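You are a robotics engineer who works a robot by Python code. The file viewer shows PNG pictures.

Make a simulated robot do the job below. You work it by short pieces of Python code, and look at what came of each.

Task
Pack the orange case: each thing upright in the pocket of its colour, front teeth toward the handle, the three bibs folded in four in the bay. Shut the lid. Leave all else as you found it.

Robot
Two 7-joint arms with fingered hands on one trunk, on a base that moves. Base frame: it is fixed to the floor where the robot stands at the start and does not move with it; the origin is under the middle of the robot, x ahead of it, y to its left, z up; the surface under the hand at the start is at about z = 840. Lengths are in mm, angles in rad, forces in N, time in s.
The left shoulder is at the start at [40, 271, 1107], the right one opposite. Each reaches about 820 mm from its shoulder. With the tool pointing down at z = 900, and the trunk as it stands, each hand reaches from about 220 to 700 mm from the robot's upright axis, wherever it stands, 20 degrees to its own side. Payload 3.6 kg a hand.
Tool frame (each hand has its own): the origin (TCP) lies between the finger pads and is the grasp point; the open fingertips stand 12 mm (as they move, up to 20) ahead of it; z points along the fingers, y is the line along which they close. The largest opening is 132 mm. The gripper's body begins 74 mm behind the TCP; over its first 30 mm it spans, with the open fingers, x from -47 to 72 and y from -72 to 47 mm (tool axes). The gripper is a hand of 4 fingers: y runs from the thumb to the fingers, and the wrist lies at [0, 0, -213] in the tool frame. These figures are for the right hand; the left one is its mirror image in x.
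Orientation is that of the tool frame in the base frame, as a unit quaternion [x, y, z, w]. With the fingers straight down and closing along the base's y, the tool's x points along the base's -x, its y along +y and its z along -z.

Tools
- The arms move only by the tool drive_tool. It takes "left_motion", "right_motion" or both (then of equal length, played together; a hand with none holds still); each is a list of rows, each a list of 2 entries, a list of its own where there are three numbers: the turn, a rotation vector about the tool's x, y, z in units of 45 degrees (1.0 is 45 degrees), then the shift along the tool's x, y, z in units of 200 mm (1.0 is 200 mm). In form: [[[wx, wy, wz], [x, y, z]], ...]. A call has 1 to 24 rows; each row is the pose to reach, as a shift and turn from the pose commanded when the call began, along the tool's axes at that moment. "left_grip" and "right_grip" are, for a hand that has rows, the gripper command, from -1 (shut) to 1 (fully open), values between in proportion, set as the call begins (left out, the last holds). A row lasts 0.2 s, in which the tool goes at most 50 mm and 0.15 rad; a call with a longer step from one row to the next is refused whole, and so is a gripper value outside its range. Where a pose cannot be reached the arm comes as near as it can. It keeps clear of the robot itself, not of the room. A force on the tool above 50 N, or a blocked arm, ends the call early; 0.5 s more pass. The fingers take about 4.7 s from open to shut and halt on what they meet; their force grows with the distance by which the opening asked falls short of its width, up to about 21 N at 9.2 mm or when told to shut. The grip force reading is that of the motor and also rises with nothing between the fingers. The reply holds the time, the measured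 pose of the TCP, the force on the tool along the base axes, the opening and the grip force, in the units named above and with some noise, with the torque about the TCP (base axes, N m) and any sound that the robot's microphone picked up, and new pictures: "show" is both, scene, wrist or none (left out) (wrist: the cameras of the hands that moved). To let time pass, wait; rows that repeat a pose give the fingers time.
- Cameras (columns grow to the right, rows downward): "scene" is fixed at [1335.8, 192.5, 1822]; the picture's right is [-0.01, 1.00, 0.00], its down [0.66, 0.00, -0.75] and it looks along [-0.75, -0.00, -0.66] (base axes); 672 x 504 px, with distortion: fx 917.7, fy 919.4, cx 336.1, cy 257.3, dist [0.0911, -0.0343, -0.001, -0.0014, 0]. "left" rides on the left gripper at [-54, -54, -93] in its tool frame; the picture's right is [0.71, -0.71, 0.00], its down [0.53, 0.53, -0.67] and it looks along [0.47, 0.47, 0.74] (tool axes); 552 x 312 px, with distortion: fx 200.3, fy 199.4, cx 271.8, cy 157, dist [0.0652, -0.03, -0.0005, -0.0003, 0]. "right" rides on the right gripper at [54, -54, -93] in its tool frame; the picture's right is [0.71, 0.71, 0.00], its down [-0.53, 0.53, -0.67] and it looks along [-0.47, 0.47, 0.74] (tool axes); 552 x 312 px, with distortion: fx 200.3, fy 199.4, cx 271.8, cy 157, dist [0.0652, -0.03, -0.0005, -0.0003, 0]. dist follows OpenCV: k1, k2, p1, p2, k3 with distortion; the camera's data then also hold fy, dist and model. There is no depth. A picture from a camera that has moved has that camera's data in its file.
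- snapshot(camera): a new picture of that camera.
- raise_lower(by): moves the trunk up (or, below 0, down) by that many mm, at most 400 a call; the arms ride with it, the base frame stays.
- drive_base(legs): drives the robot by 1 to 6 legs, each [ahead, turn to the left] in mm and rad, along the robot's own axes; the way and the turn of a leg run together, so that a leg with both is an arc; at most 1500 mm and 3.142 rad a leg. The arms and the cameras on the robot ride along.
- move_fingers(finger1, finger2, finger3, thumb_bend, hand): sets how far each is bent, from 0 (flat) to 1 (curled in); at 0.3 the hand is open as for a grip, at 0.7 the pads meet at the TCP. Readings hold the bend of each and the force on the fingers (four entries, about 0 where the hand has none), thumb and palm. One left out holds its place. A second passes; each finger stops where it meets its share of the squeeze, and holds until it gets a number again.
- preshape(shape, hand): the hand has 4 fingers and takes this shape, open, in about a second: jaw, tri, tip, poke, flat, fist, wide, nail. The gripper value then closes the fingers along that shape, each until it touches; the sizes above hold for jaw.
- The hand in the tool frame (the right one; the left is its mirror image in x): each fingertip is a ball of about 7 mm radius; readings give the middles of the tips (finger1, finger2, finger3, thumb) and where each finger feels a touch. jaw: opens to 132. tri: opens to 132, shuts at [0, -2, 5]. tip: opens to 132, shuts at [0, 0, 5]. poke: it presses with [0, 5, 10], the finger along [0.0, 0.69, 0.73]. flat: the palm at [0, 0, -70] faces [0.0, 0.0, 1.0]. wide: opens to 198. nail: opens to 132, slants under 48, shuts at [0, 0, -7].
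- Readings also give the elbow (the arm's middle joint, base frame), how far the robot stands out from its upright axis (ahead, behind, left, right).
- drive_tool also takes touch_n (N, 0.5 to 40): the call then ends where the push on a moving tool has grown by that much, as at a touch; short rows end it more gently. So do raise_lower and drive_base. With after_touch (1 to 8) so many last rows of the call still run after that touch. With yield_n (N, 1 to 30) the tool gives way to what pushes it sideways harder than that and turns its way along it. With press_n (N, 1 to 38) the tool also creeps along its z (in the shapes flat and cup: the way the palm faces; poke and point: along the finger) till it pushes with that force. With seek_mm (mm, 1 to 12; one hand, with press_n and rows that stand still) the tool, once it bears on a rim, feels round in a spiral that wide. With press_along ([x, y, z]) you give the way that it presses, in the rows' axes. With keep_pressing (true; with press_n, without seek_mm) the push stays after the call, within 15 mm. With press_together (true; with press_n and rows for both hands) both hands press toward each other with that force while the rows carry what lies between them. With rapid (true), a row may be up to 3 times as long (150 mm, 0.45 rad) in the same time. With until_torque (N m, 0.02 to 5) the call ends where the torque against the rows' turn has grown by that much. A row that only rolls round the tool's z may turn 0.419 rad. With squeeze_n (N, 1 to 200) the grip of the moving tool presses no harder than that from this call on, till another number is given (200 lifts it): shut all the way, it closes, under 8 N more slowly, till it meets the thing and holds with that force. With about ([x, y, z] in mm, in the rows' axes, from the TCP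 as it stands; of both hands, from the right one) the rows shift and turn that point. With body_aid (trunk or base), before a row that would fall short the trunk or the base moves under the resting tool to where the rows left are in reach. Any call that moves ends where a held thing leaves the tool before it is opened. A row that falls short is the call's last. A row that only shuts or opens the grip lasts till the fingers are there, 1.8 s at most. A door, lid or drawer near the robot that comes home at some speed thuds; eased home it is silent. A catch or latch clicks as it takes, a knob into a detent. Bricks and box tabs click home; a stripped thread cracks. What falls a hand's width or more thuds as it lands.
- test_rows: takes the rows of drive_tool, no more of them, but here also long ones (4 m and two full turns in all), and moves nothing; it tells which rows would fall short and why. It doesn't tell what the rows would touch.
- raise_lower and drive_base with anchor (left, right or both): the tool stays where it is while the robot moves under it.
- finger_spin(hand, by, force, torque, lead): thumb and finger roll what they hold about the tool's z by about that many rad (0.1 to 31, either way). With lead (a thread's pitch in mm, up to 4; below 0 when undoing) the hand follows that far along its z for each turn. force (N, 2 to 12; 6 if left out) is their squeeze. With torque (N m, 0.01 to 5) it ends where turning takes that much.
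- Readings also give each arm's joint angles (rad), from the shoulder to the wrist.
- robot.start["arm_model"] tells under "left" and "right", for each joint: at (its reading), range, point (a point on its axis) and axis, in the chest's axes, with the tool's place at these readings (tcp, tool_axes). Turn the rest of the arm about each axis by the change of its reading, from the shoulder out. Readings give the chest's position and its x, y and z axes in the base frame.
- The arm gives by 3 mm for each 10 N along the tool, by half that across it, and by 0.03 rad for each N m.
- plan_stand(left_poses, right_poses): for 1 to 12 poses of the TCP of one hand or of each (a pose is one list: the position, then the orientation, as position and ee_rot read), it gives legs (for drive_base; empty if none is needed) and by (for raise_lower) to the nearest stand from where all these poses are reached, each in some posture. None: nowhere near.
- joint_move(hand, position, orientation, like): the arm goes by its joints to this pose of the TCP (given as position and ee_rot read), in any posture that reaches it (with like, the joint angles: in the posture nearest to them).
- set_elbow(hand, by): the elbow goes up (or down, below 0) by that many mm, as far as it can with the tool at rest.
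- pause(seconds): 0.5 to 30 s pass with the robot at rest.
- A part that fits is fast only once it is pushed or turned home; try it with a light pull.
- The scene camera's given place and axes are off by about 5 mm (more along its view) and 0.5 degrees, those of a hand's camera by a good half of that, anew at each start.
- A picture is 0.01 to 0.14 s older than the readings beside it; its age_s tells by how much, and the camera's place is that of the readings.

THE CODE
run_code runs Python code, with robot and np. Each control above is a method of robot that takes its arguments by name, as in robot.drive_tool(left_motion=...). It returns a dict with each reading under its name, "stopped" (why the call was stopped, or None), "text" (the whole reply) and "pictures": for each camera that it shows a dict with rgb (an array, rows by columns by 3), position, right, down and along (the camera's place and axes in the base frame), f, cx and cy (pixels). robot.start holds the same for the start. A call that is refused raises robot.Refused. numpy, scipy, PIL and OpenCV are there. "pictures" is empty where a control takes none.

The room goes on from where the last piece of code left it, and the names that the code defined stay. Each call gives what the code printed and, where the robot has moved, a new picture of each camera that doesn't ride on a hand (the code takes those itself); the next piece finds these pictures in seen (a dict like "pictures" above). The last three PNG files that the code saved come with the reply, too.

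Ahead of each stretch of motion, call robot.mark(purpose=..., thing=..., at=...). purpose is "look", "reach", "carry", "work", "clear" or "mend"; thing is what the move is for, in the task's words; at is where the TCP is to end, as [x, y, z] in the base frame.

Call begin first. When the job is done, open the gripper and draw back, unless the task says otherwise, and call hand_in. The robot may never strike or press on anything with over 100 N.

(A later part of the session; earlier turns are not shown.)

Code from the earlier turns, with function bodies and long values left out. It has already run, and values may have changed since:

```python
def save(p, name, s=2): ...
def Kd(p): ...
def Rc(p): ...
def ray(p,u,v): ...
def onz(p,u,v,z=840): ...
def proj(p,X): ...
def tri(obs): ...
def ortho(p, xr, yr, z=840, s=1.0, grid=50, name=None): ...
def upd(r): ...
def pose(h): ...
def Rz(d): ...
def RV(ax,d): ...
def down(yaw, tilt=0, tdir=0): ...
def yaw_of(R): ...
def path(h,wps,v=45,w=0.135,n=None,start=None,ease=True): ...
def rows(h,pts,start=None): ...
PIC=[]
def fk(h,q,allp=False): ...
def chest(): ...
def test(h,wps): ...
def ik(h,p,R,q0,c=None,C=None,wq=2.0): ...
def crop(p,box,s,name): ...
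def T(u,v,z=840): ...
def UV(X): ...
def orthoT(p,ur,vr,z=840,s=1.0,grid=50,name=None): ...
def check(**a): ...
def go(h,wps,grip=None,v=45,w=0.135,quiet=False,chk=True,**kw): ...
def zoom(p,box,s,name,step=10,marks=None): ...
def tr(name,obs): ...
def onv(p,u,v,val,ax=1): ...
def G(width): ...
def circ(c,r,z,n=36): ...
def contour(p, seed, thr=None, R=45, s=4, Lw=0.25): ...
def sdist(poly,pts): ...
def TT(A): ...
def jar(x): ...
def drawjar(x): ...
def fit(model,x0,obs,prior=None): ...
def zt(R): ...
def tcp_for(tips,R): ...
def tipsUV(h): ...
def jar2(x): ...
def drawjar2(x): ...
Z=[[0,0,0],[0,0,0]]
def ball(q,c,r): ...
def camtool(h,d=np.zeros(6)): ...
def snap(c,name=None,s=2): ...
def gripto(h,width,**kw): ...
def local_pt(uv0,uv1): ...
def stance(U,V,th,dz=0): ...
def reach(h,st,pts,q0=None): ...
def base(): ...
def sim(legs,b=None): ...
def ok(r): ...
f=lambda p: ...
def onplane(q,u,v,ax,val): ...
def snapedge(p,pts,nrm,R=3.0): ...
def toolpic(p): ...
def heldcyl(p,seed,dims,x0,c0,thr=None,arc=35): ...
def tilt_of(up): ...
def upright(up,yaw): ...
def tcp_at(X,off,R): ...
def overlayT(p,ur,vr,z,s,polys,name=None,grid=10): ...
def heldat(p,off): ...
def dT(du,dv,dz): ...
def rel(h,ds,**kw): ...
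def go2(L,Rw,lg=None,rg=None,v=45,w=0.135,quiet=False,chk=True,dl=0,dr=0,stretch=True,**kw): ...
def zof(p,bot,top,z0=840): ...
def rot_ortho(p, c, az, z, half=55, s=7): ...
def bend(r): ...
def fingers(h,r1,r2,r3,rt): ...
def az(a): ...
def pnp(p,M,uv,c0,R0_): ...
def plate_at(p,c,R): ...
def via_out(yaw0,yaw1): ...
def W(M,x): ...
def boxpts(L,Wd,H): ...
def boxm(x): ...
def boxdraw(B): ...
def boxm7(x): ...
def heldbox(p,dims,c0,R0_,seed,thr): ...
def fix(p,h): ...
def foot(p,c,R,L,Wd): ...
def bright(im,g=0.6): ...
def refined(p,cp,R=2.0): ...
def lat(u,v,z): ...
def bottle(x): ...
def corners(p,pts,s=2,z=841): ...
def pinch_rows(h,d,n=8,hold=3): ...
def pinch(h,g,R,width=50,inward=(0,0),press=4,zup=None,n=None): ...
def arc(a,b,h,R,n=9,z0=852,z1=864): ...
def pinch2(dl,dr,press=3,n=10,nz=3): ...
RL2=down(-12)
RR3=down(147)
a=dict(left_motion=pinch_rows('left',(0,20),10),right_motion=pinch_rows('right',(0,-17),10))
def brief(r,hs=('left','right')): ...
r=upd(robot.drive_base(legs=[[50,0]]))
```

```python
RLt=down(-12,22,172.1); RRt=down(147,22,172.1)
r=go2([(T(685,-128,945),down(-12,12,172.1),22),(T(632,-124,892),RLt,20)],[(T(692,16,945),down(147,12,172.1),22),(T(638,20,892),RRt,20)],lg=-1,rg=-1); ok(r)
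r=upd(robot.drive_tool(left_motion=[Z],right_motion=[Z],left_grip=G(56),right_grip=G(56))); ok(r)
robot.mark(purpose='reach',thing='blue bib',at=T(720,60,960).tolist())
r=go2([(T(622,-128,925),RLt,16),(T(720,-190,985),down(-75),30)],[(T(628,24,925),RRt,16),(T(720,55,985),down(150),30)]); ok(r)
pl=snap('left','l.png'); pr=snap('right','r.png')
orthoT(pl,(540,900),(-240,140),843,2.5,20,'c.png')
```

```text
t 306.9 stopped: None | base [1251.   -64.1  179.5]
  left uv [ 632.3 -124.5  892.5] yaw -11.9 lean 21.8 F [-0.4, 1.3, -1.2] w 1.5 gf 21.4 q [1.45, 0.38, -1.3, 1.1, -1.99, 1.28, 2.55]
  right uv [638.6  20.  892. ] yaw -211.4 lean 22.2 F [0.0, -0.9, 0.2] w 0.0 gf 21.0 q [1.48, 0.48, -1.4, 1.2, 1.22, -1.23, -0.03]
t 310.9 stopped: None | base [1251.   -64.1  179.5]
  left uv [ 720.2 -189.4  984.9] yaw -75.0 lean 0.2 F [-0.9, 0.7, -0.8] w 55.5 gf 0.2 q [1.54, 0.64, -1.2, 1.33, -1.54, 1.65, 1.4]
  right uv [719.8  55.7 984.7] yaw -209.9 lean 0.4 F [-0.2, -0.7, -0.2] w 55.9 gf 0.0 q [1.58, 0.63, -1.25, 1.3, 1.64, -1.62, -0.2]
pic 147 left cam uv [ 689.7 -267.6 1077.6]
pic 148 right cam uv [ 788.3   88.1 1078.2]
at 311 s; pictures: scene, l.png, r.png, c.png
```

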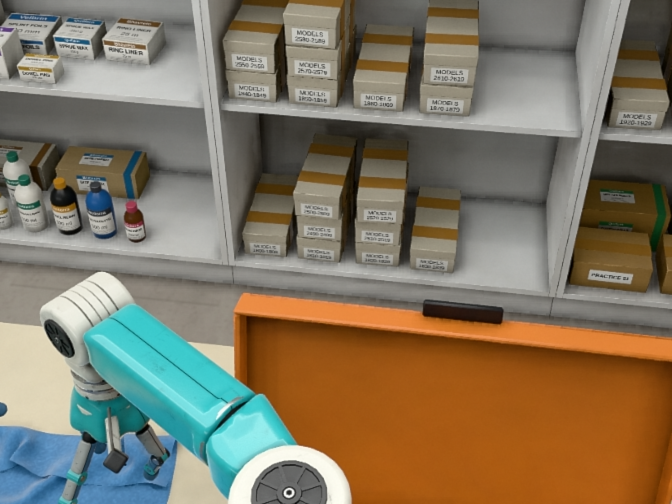

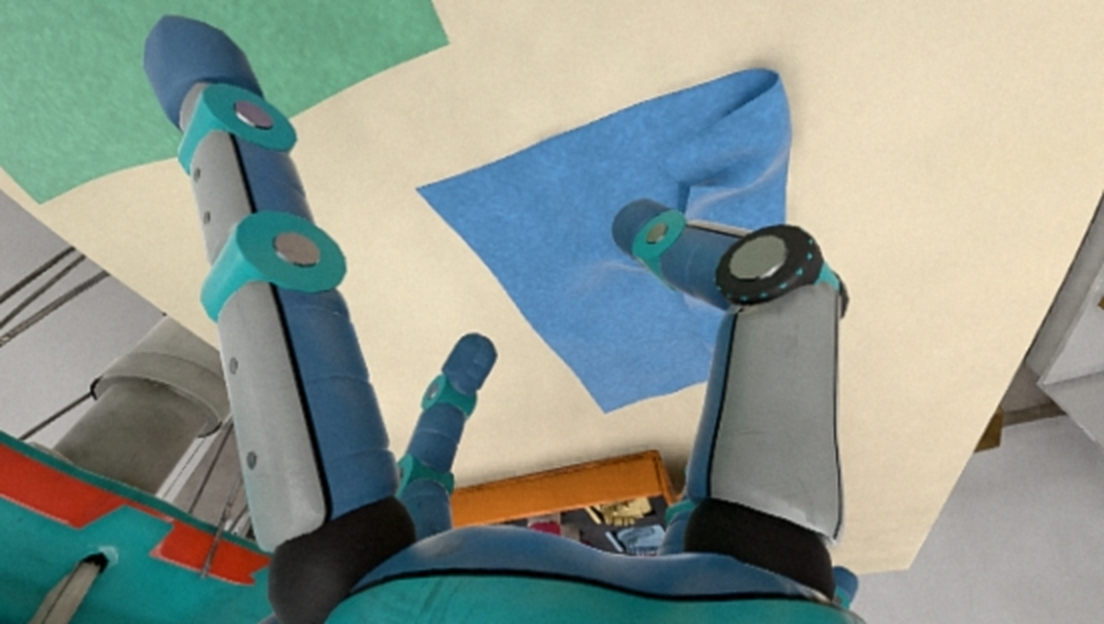

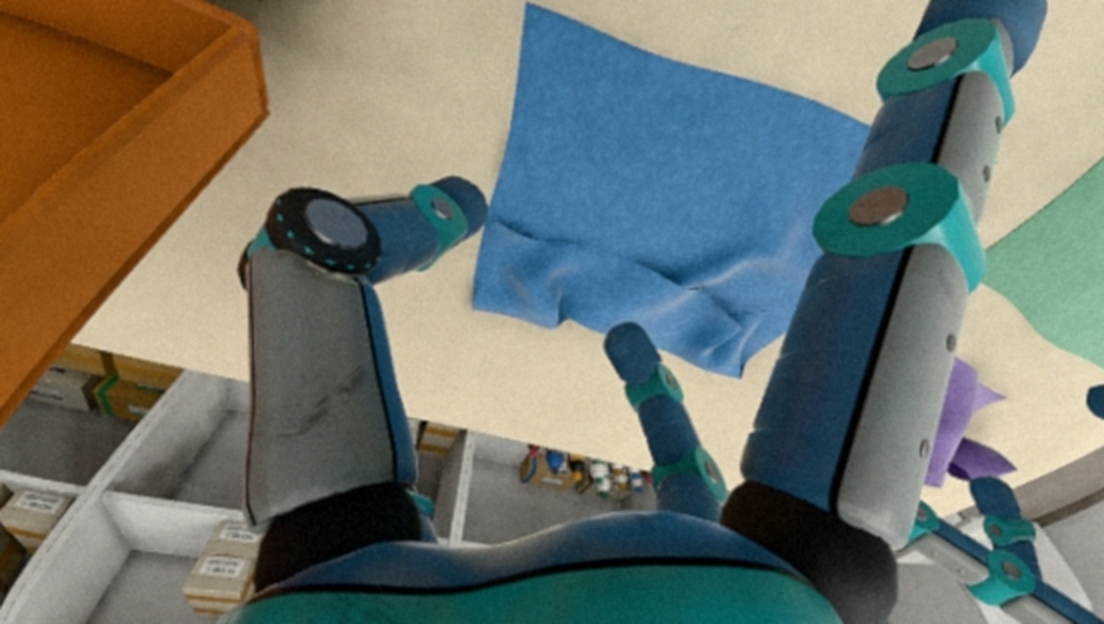

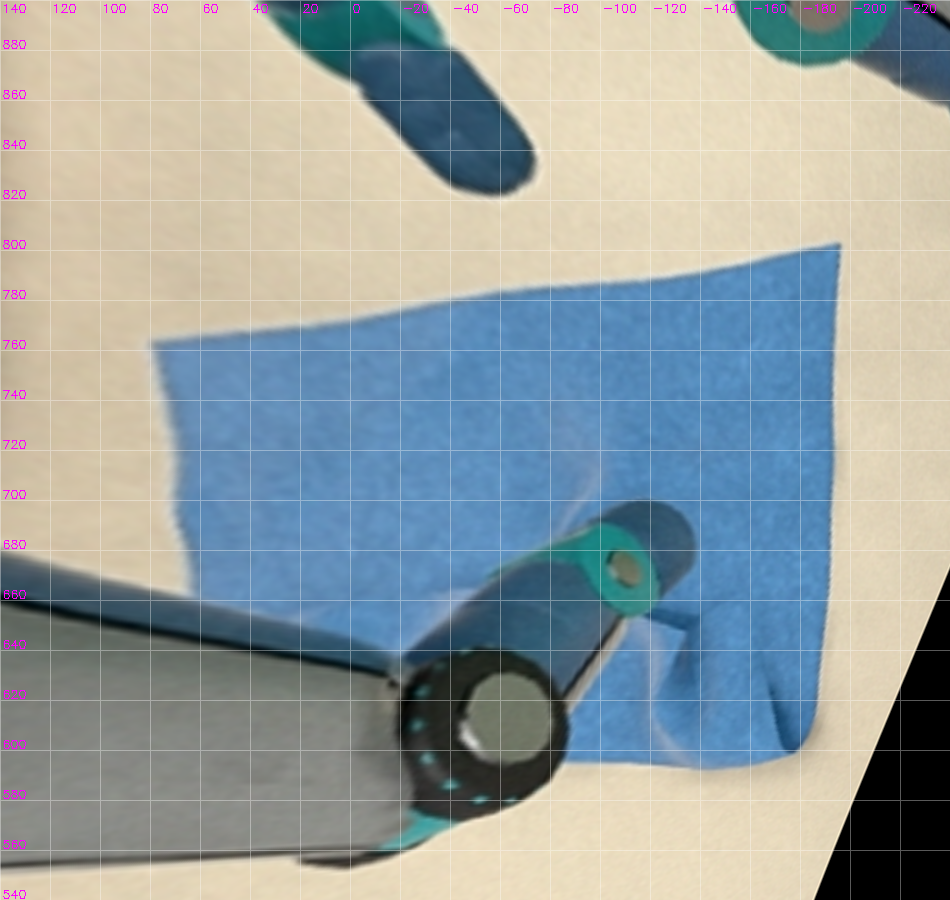

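```python
cl=corners(pl,[(416,189),(605,412),(560,135),(500,285)],z=841); cr=corners(pr,[(527,3),(505,160),(640,50)],z=841); print(cl,cr)
def unit(a): a=np.array(a,float); return a/np.linalg.norm(a)
def diag(c,a,b,d=43):
    n=unit(unit(np.array(a)-c)+unit(np.array(b)-c)); return np.array(c)+d*n,np.degrees(np.arctan2(n[1],n[0])),n
gl,al,nl=diag(cl[0],cl[2],cl[3]); gr,ar,nr=diag(cr[0],cr[1],cr[2]); print(gl,al,gr,ar)
RLd=down(al-180-97.9); RRd=down(ar-97.9)
robot.mark(purpose='mend',thing='blue bib',at=T(*gr,851).tolist())
r=go2([(T(*gl,900),RLd,26),(T(*gl,854),RLd,13)],[(T(*gr,900),RRd,26),(T(*gr,854),RRd,13)],lg=G(50),rg=G(50)); ok(r)
r=upd(robot.drive_tool(left_motion=[Z]*5,right_motion=[Z]*5,press_n=4)); brief(r)
pl=snap('left','l.png'); pr=snap('right','r.png')
```

```text
[[ 803.3 -194.5]
 [ 762.7   81.4]
 [ 710.  -191.2]
 [ 789.  -107.8]] [[769.2  86.7]
 [698.   72.6]
 [774.1  28.9]]
[ 771.  -166.1] 138.71263501111767 [743.4  52.3] -126.98305887960636
t 313.8 stopped: None | base [1251.   -64.1  179.5]
  left uv [ 770.6 -166.1  853.4] yaw -138.9 lean 0.0 F [-0.6, 0.8, -0.8] w 50.0 gf 0.1 q [1.35, 0.59, -1.32, 1.52, -1.71, 1.45, 0.47]
  right uv [742.3  52.1 853.9] yaw -224.8 lean 0.4 F [0.0, -0.5, 0.1] w 48.5 gf 0.0 q [1.4, 0.59, -1.38, 1.4, 1.49, -1.4, 0.15]
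t 315.3 stopped: None | base [1251.   -64.1  179.5]
  left uv [ 771.  -166.   850.1] yaw -138.9 lean 0.1 F [-0.8, 0.1, 4.5] w 50.7 gf 0.1 q [1.35, 0.59, -1.32, 1.51, -1.72, 1.45, 0.47]
  right uv [742.8  52.6 851.1] yaw -224.8 lean 0.5 F [-0.3, -0.1, 4.2] w 49.2 gf 0.1 q [1.39, 0.59, -1.38, 1.4, 1.48, -1.4, 0.15]
pic 149 left cam uv [ 688.7 -174.6  942.8]
pic 150 right cam uv [818.5  65.9 943.2]
at 315 s; pictures: scene, l.png, r.png
```

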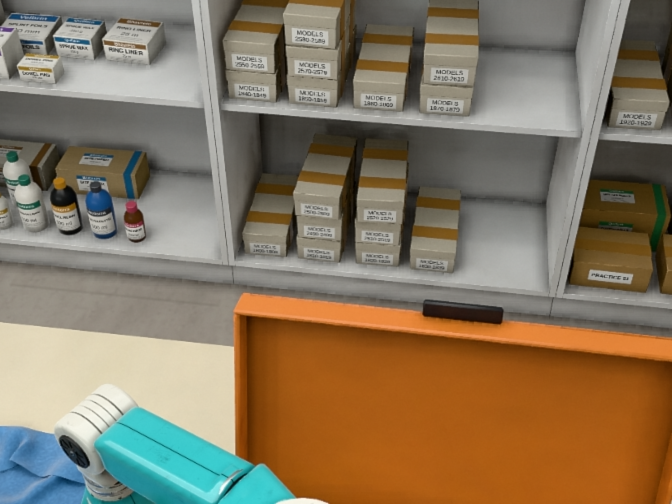

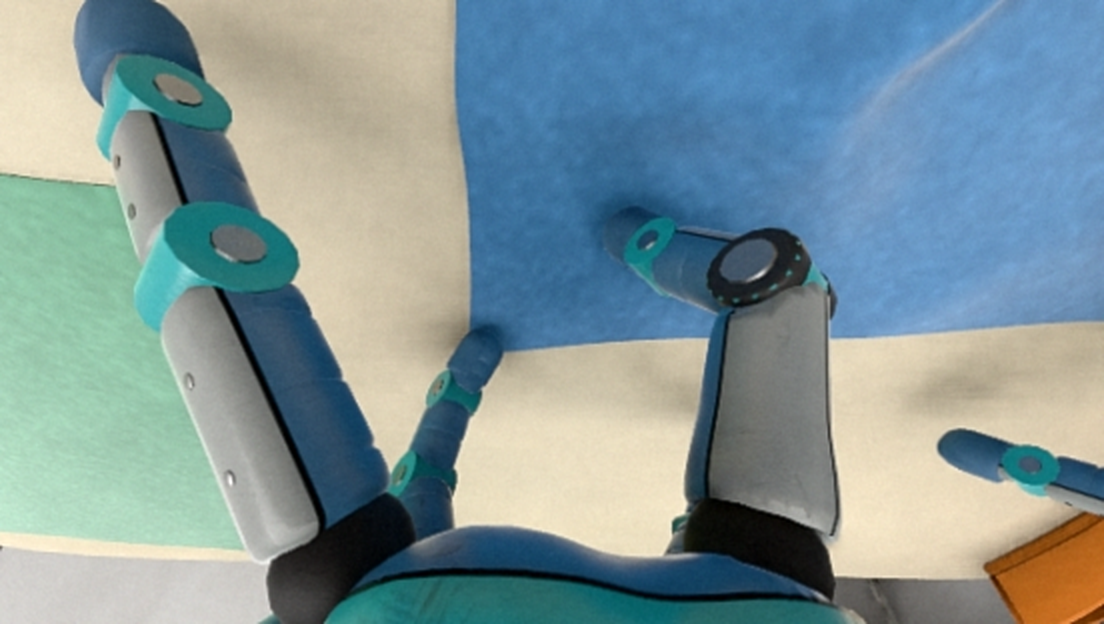

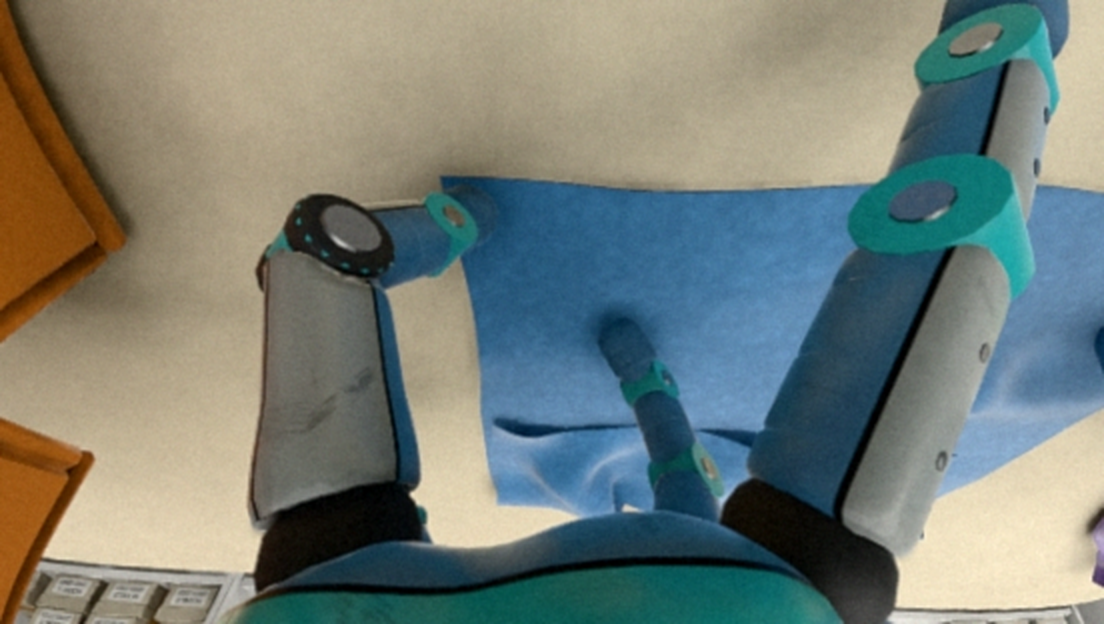

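```python
a=dict(left_motion=pinch_rows('left',20*nl,9),right_motion=pinch_rows('right',20*nr,9)); check(**a)
r=upd(robot.drive_tool(**a,left_grip=-1,right_grip=-1,press_n=4)); brief(r)
L0=UV(pose('left')[0]); R0_=UV(pose('right')[0])
r=go2([(T(L0[0]+2,L0[1],872),RLd,8),(T(L0[0]+12,L0[1],915),RLd,18)],[(T(R0_[0]+4,R0_[1],872),RRd,8),(T(R0_[0]+20,R0_[1],915),RRd,18)],lg=-1,rg=-1); ok(r)
pl=snap('left','l.png'); pr=snap('right','r.png')
```

```text
t 318.2 stopped: None | base [1251.   -64.1  179.5]
  left uv [ 755.4 -152.5  850.7] yaw -138.9 lean 0.3 F [-0.2, 1.3, 5.0] w 0.0 gf 21.6 q [1.36, 0.53, -1.32, 1.41, -1.71, 1.44, 0.43]
  right uv [730.9  36.3 851.3] yaw -224.7 lean 0.5 F [0.1, -0.8, 3.3] w 0.0 gf 21.0 q [1.41, 0.52, -1.37, 1.3, 1.48, -1.4, 0.12]
t 320.1 stopped: None | base [1251.   -64.1  179.5]
  left uv [ 767.5 -152.7  912.5] yaw -139.3 lean 0.5 F [-0.9, 0.3, -0.9] w 0.0 gf 21.0 q [1.45, 0.59, -1.27, 1.51, -1.63, 1.55, 0.48]
  right uv [750.2  36.7 913.2] yaw -224.8 lean 0.3 F [0.0, -0.4, 0.0] w 0.0 gf 21.4 q [1.48, 0.61, -1.3, 1.44, 1.55, -1.51, 0.2]
pic 151 left cam uv [ 684.9 -159.9 1005.3]
pic 152 right cam uv [ 825.2   50.8 1006.8]
at 320 s; pictures: scene, l.png, r.png
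```

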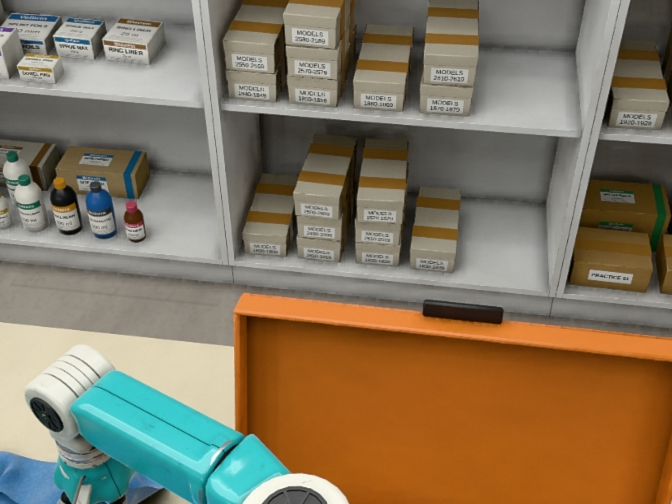

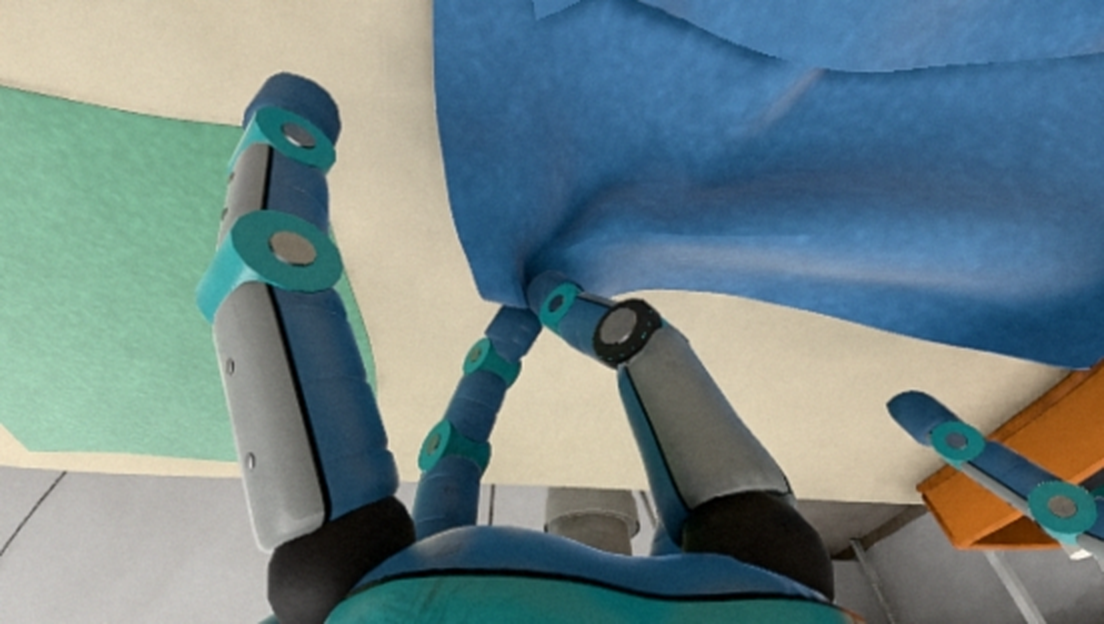

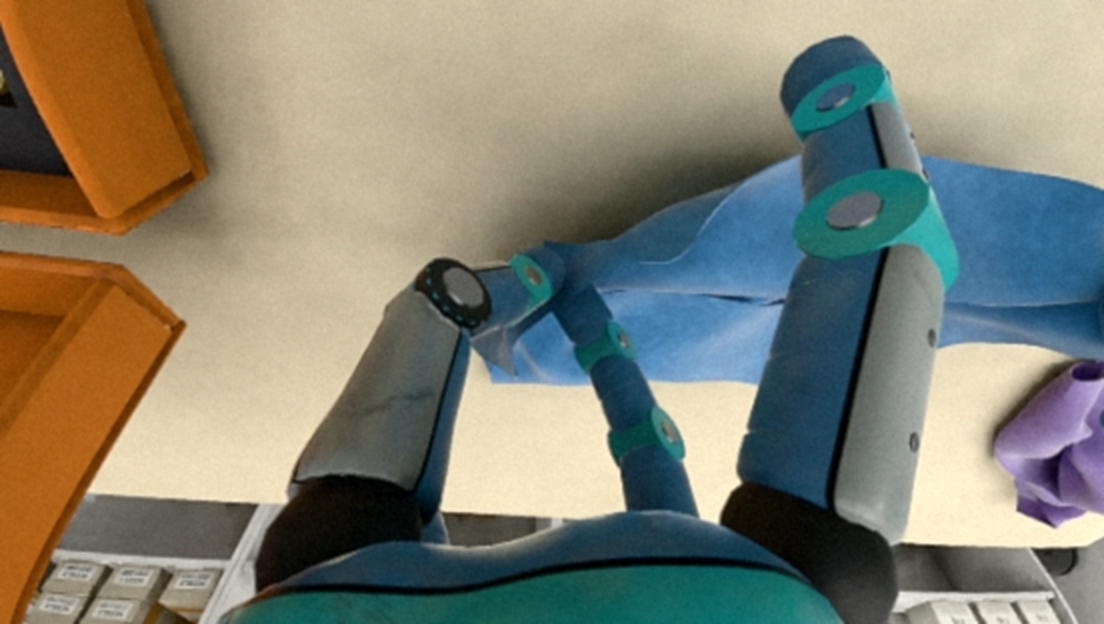

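```python
RLd=down(-146); RRd=down(128)
robot.mark(purpose='mend',thing='blue bib',at=T(905,45,1125).tolist())
r=go2([(T(815,-156,1020),RLd,32),(T(905,-160,1130),RLd,32)],[(T(810,42,1020),RRd,32),(T(905,46,1130),RRd,32)],lg=-1,rg=-1); ok(r)
pl=snap('left','l.png'); pr=snap('right','r.png')
```

```text
t 322.5 stopped: None | base [1251.   -64.1  179.5]
  left uv [ 907.3 -160.4 1130.3] yaw -145.9 lean 0.4 F [-0.6, 3.5, -0.8] w 0.0 gf 21.1 q [1.83, 0.83, -1.07, 1.93, -1.13, 1.74, 0.74]
  right uv [ 906.5   44.5 1131.1] yaw -232.1 lean 0.2 F [-0.2, -2.7, 0.2] w 0.0 gf 21.1 q [1.8, 0.85, -1.04, 1.94, 2.02, -1.77, 0.76]
pic 153 left cam uv [ 823.6 -159.3 1222.8]
pic 154 right cam uv [ 980.7   48.8 1223.9]
at 323 s; pictures: scene, l.png, r.png
```

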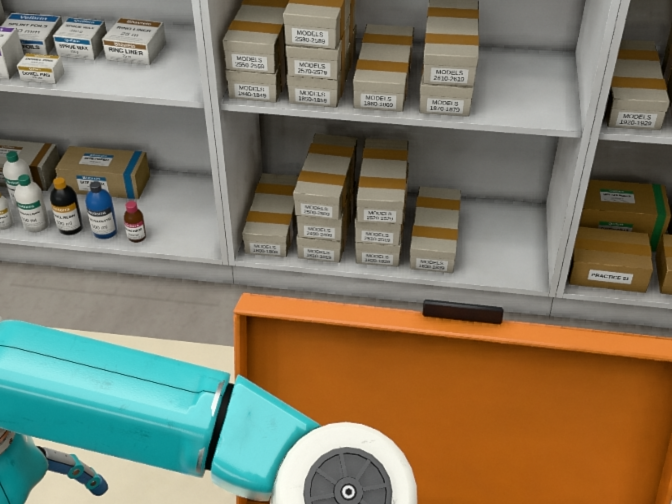

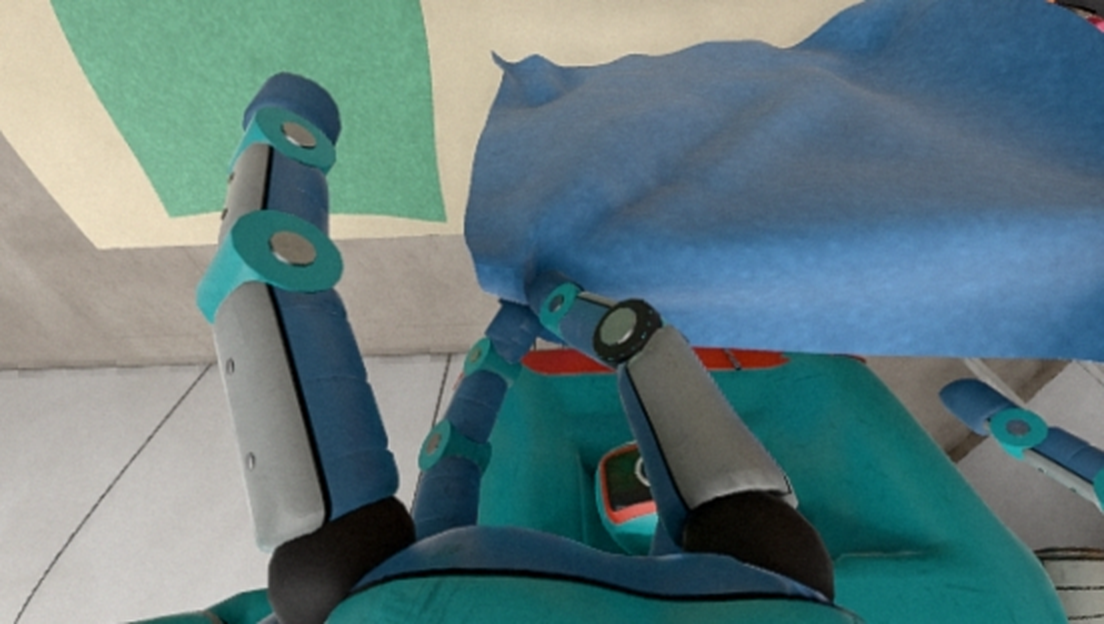

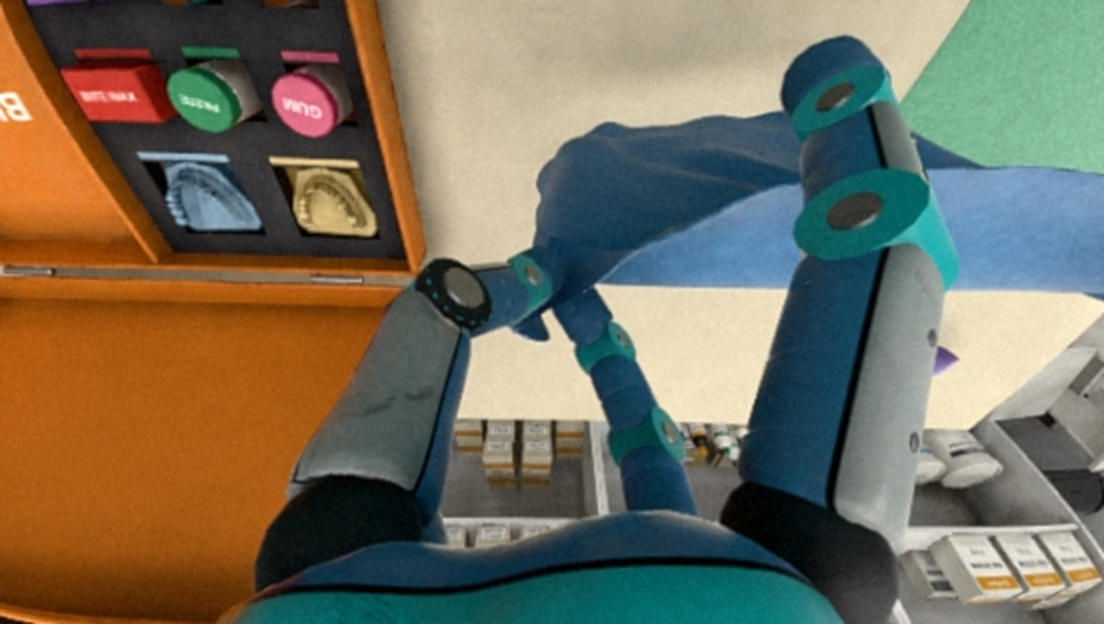

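```python
robot.mark(purpose='work',thing='blue bib',at=T(765,42,955).tolist())
prof=[(912,1095,20),(875,1066,16),(820,1012,18),(765,955,18)]
r=go2([(T(u,-157,z),RLd,s) for u,z,s in prof],[(T(u,42,z),RRd,s) for u,z,s in prof],lg=-1,rg=-1); ok(r)
pl=snap('left','l.png'); pr=snap('right','r.png')
```

```text
t 326.6 stopped: None | base [1251.1  -64.2  179.5]
  left uv [ 764.2 -156.9  953.6] yaw -145.9 lean 0.2 F [-0.5, 1.4, -1.1] w 0.0 gf 21.2 q [1.55, 0.64, -1.3, 1.51, -1.52, 1.54, 0.35]
  right uv [763.1  43.6 954.6] yaw -232.0 lean 0.4 F [-0.1, -0.8, -0.2] w 0.0 gf 21.5 q [1.52, 0.66, -1.26, 1.52, 1.6, -1.58, 0.37]
pic 155 left cam uv [ 681.3 -155.8 1046.4]
pic 156 right cam uv [ 839.2   46.4 1047.5]
at 327 s; pictures: scene, l.png, r.png
```

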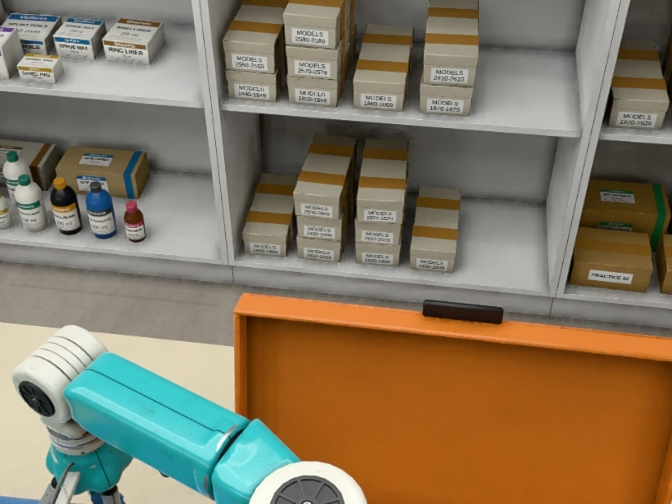

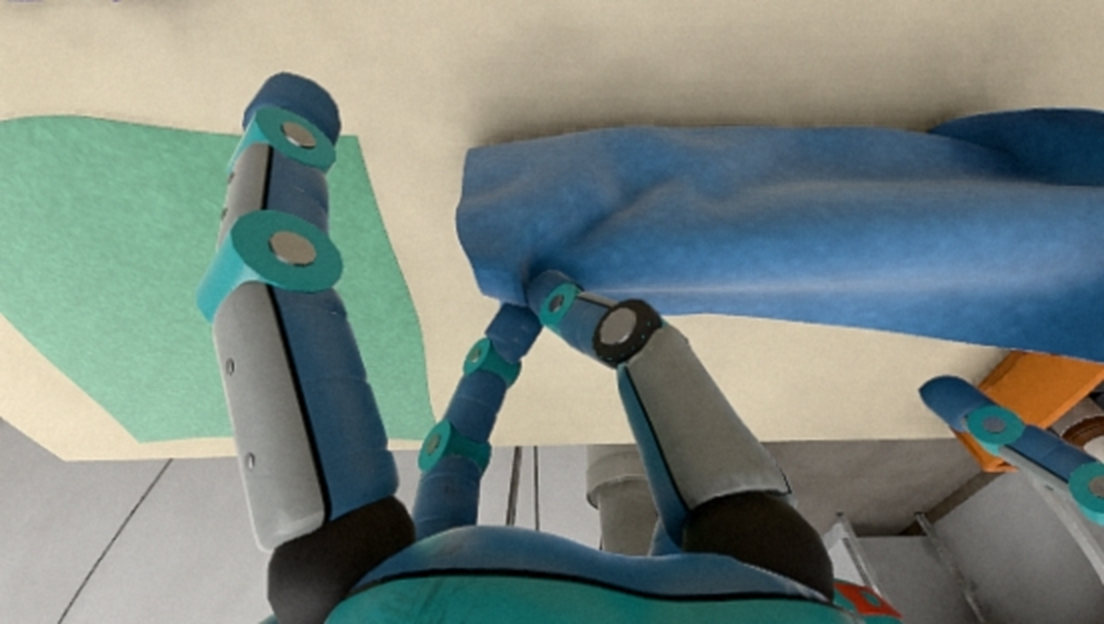

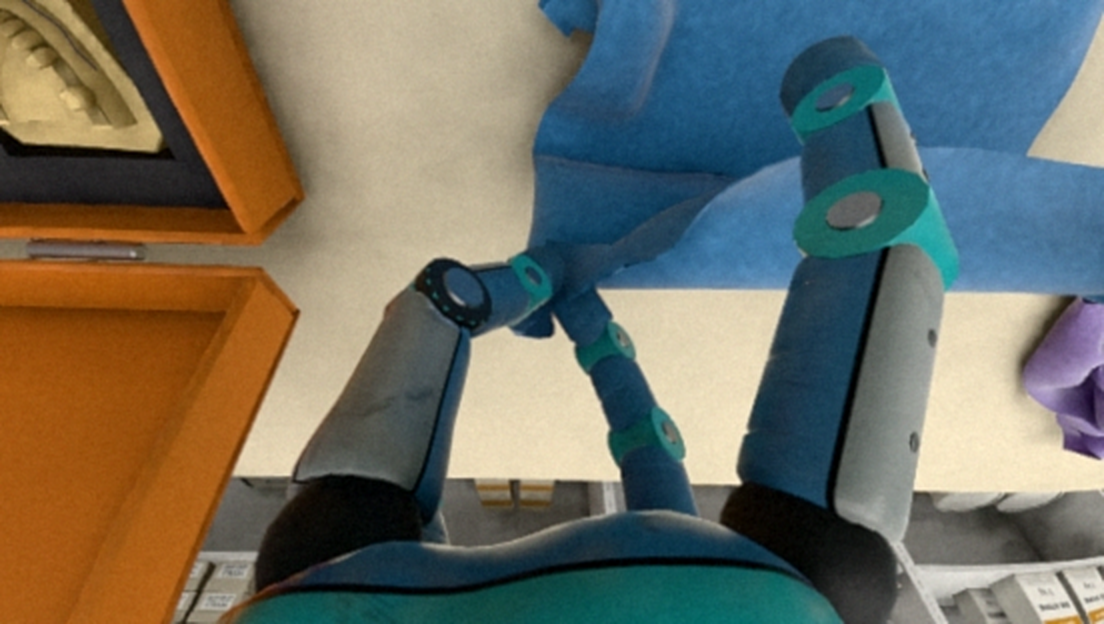

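```python
print(corners(pr,[(540,8),(568,36),(595,35),(540,130),(1100,20),(1030,153)],z=843)); print(corners(pl,[(468,150),(640,127),(930,130),(1060,108)],z=855))
r=go2([(T(800,-157,945),down(-146,8,-7.9),14)],[(T(800,42,945),down(128,14,-7.9),14)],lg=-1,rg=-1); ok(r)
pl=snap('left','l.png'); pr=snap('right','r.png')
orthoT(pr,(700,960),(-240,140),843,2.5,20,'c.png')
```

```text
[[ 821.1   48.9]
 [ 812.2   37.2]
 [ 812.7   26. ]
 [ 775.5   48.5]
 [ 827.9 -186.5]
 [ 767.6 -191.3]]
[[ 749.5 -194.5]
 [ 743.6 -115.7]
 [ 753.2   12.4]
 [ 745.4   65.9]]
t 328.5 stopped: None | base [1251.   -64.1  179.5]
  left uv [ 799.9 -157.7  945.5] yaw -146.5 lean 7.8 F [-0.6, 1.0, -0.9] w 0.0 gf 20.5 q [1.52, 0.64, -1.29, 1.54, -1.42, 1.59, 0.36]
  right uv [798.6  41.2 945. ] yaw -231.2 lean 13.9 F [-0.2, -0.7, 0.0] w 0.0 gf 21.3 q [1.49, 0.62, -1.26, 1.45, 1.78, -1.66, 0.32]
pic 157 left cam uv [ 705.2 -155.5 1026.3]
pic 158 right cam uv [ 850.3   45.7 1053.3]
at 329 s; pictures: scene, l.png, r.png, c.png
```

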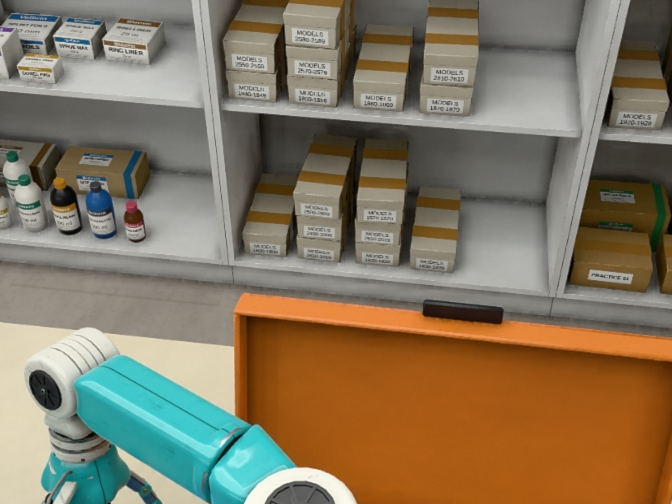

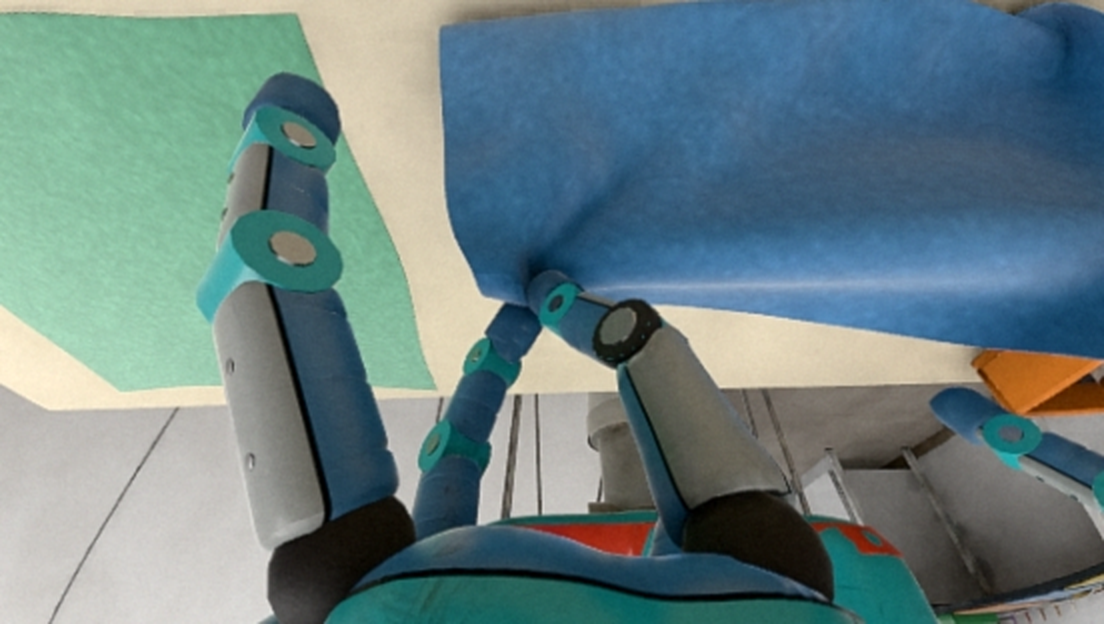

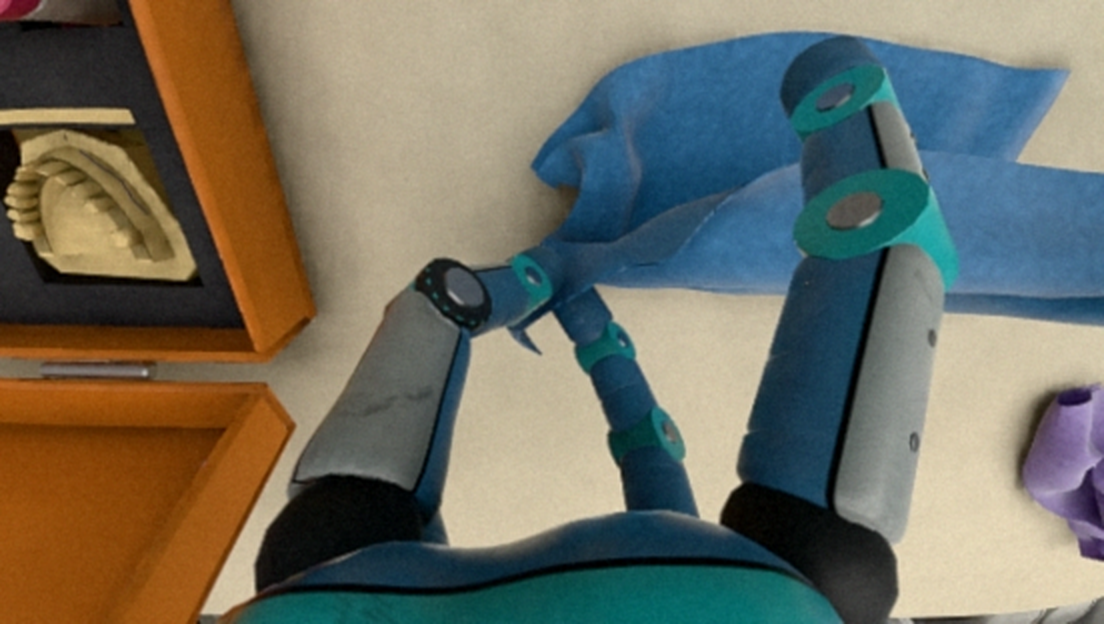

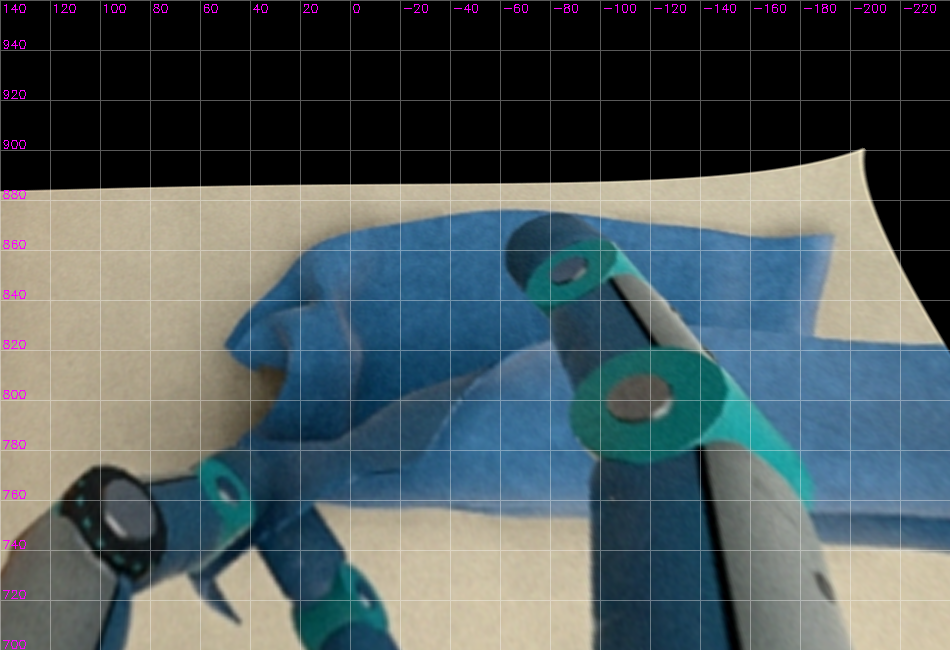

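```python
zoom(pr,(250,10,370,130),8,'a.png'); zoom(PIC[154],(250,45,400,150),7,'b.png'); zoom(PIC[148],(220,95,400,200),6,'c.png')
```

```text
at 329 s; pictures: a.png, b.png, c.png
```

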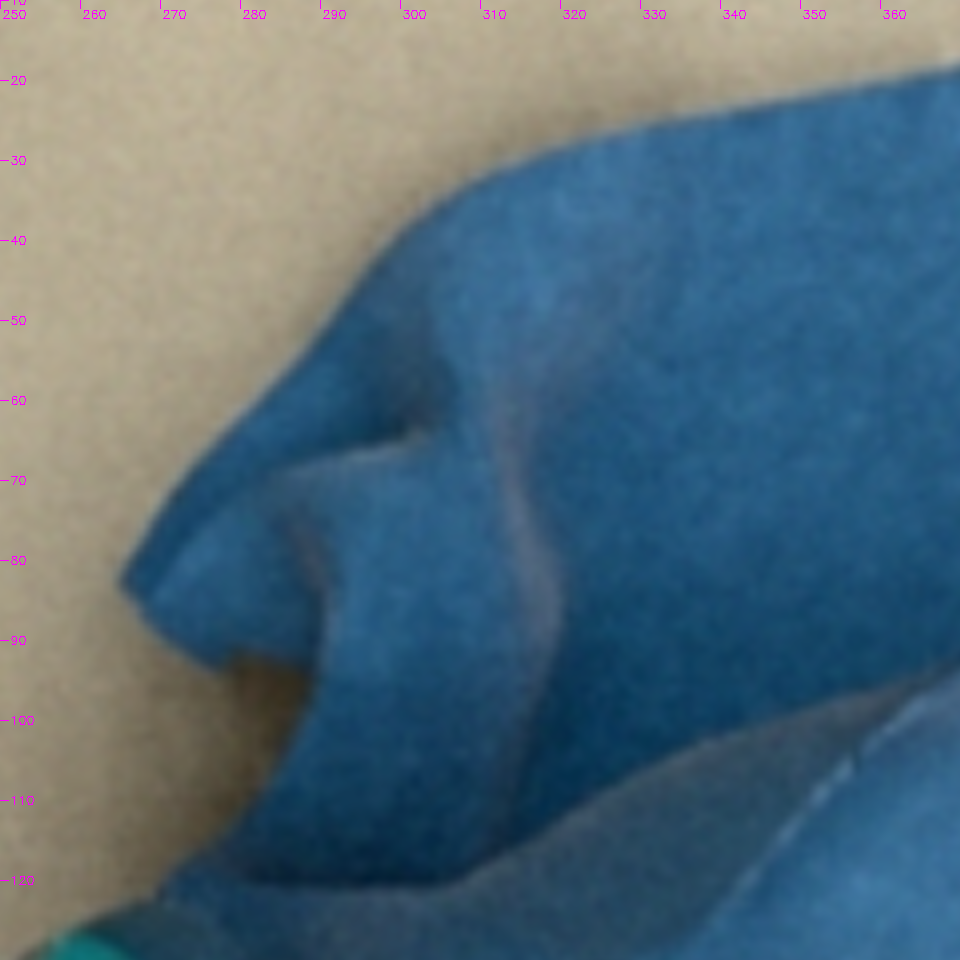

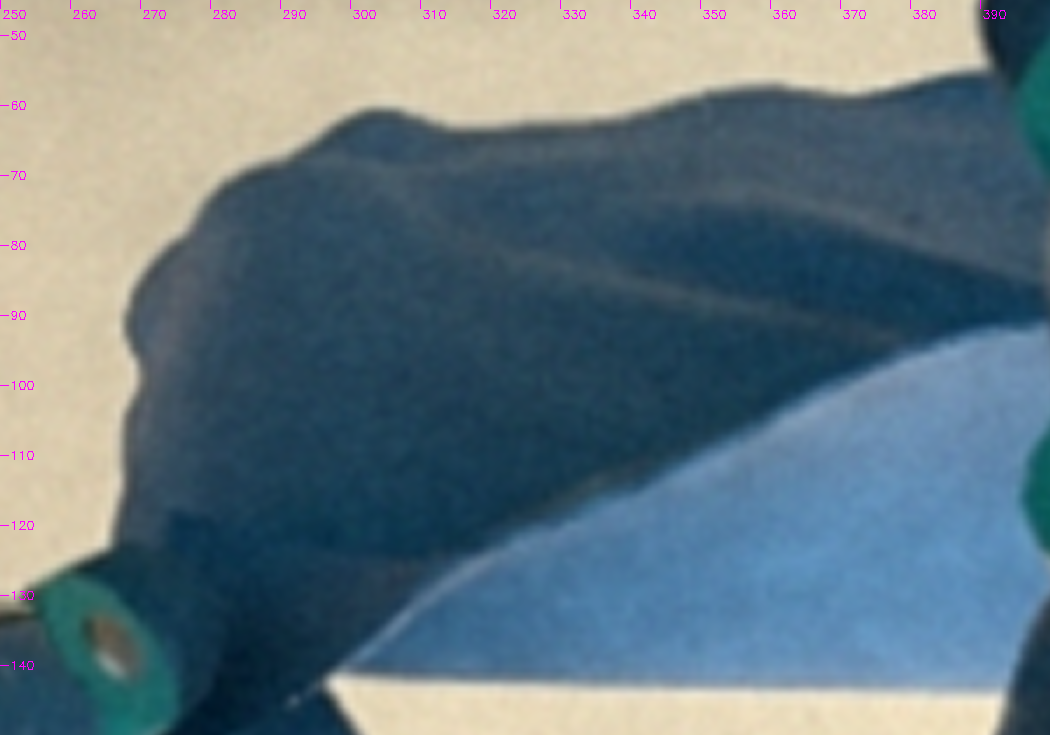

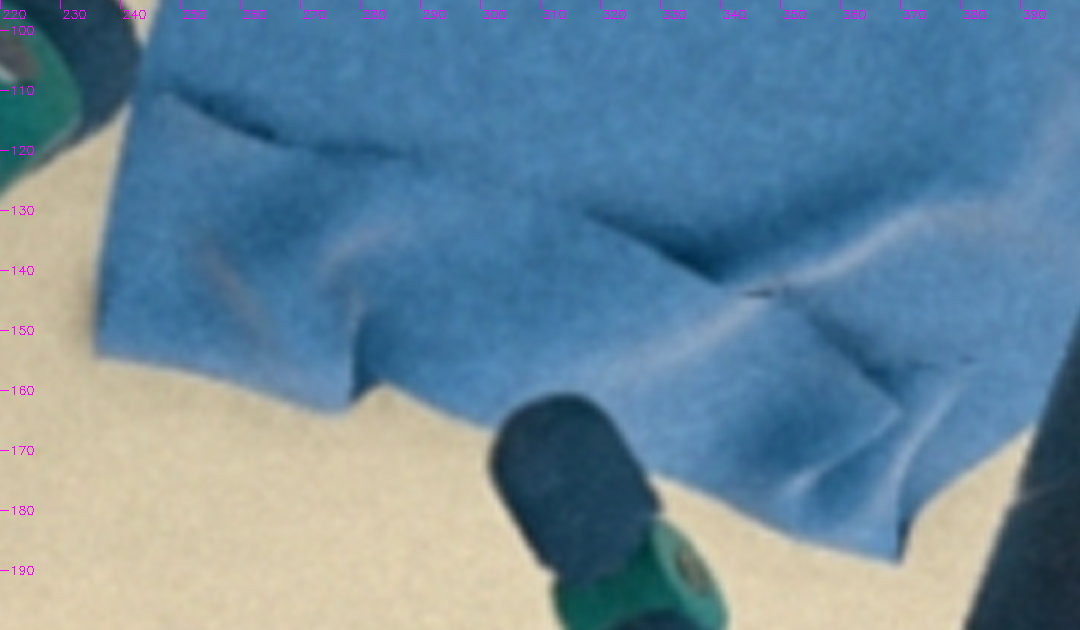

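```python
robot.mark(purpose='mend',thing='blue bib',at=T(940,42,866).tolist())
prof=[(770,1020,30),(705,1120,30),(700,1095,18),(745,1066,18),(820,995,22),(895,915,22),(940,866,16)]
r=go2([(T(u,-158,z),RLd,s) for u,z,s in prof],[(T(u,43,z),RRd,s) for u,z,s in prof],lg=-1,rg=-1); ok(r)
pl=snap('left','l.png'); pr=snap('right','r.png')
orthoT(pr,(640,1020),(-240,140),843,2.5,20,'c.png')
```

```text
t 334.5 stopped: None | base [1251.   -64.1  179.5]
  left uv [ 939.7 -157.6  865.8] yaw -145.7 lean 0.1 F [-0.7, 1.3, -0.8] w 0.0 gf 20.8 q [1.39, 0.68, -1.44, 2.17, -1.77, 1.43, 0.94]
  right uv [939.9  42.6 866.6] yaw -232.1 lean 0.4 F [-0.4, -1.2, 0.2] w 0.0 gf 21.4 q [1.36, 0.72, -1.41, 2.19, 1.37, -1.45, 0.95]
pic 159 left cam uv [ 857.  -156.7  958.5]
pic 160 right cam uv [1015.4   46.3  960. ]
at 334 s; pictures: scene, l.png, r.png, c.png
```

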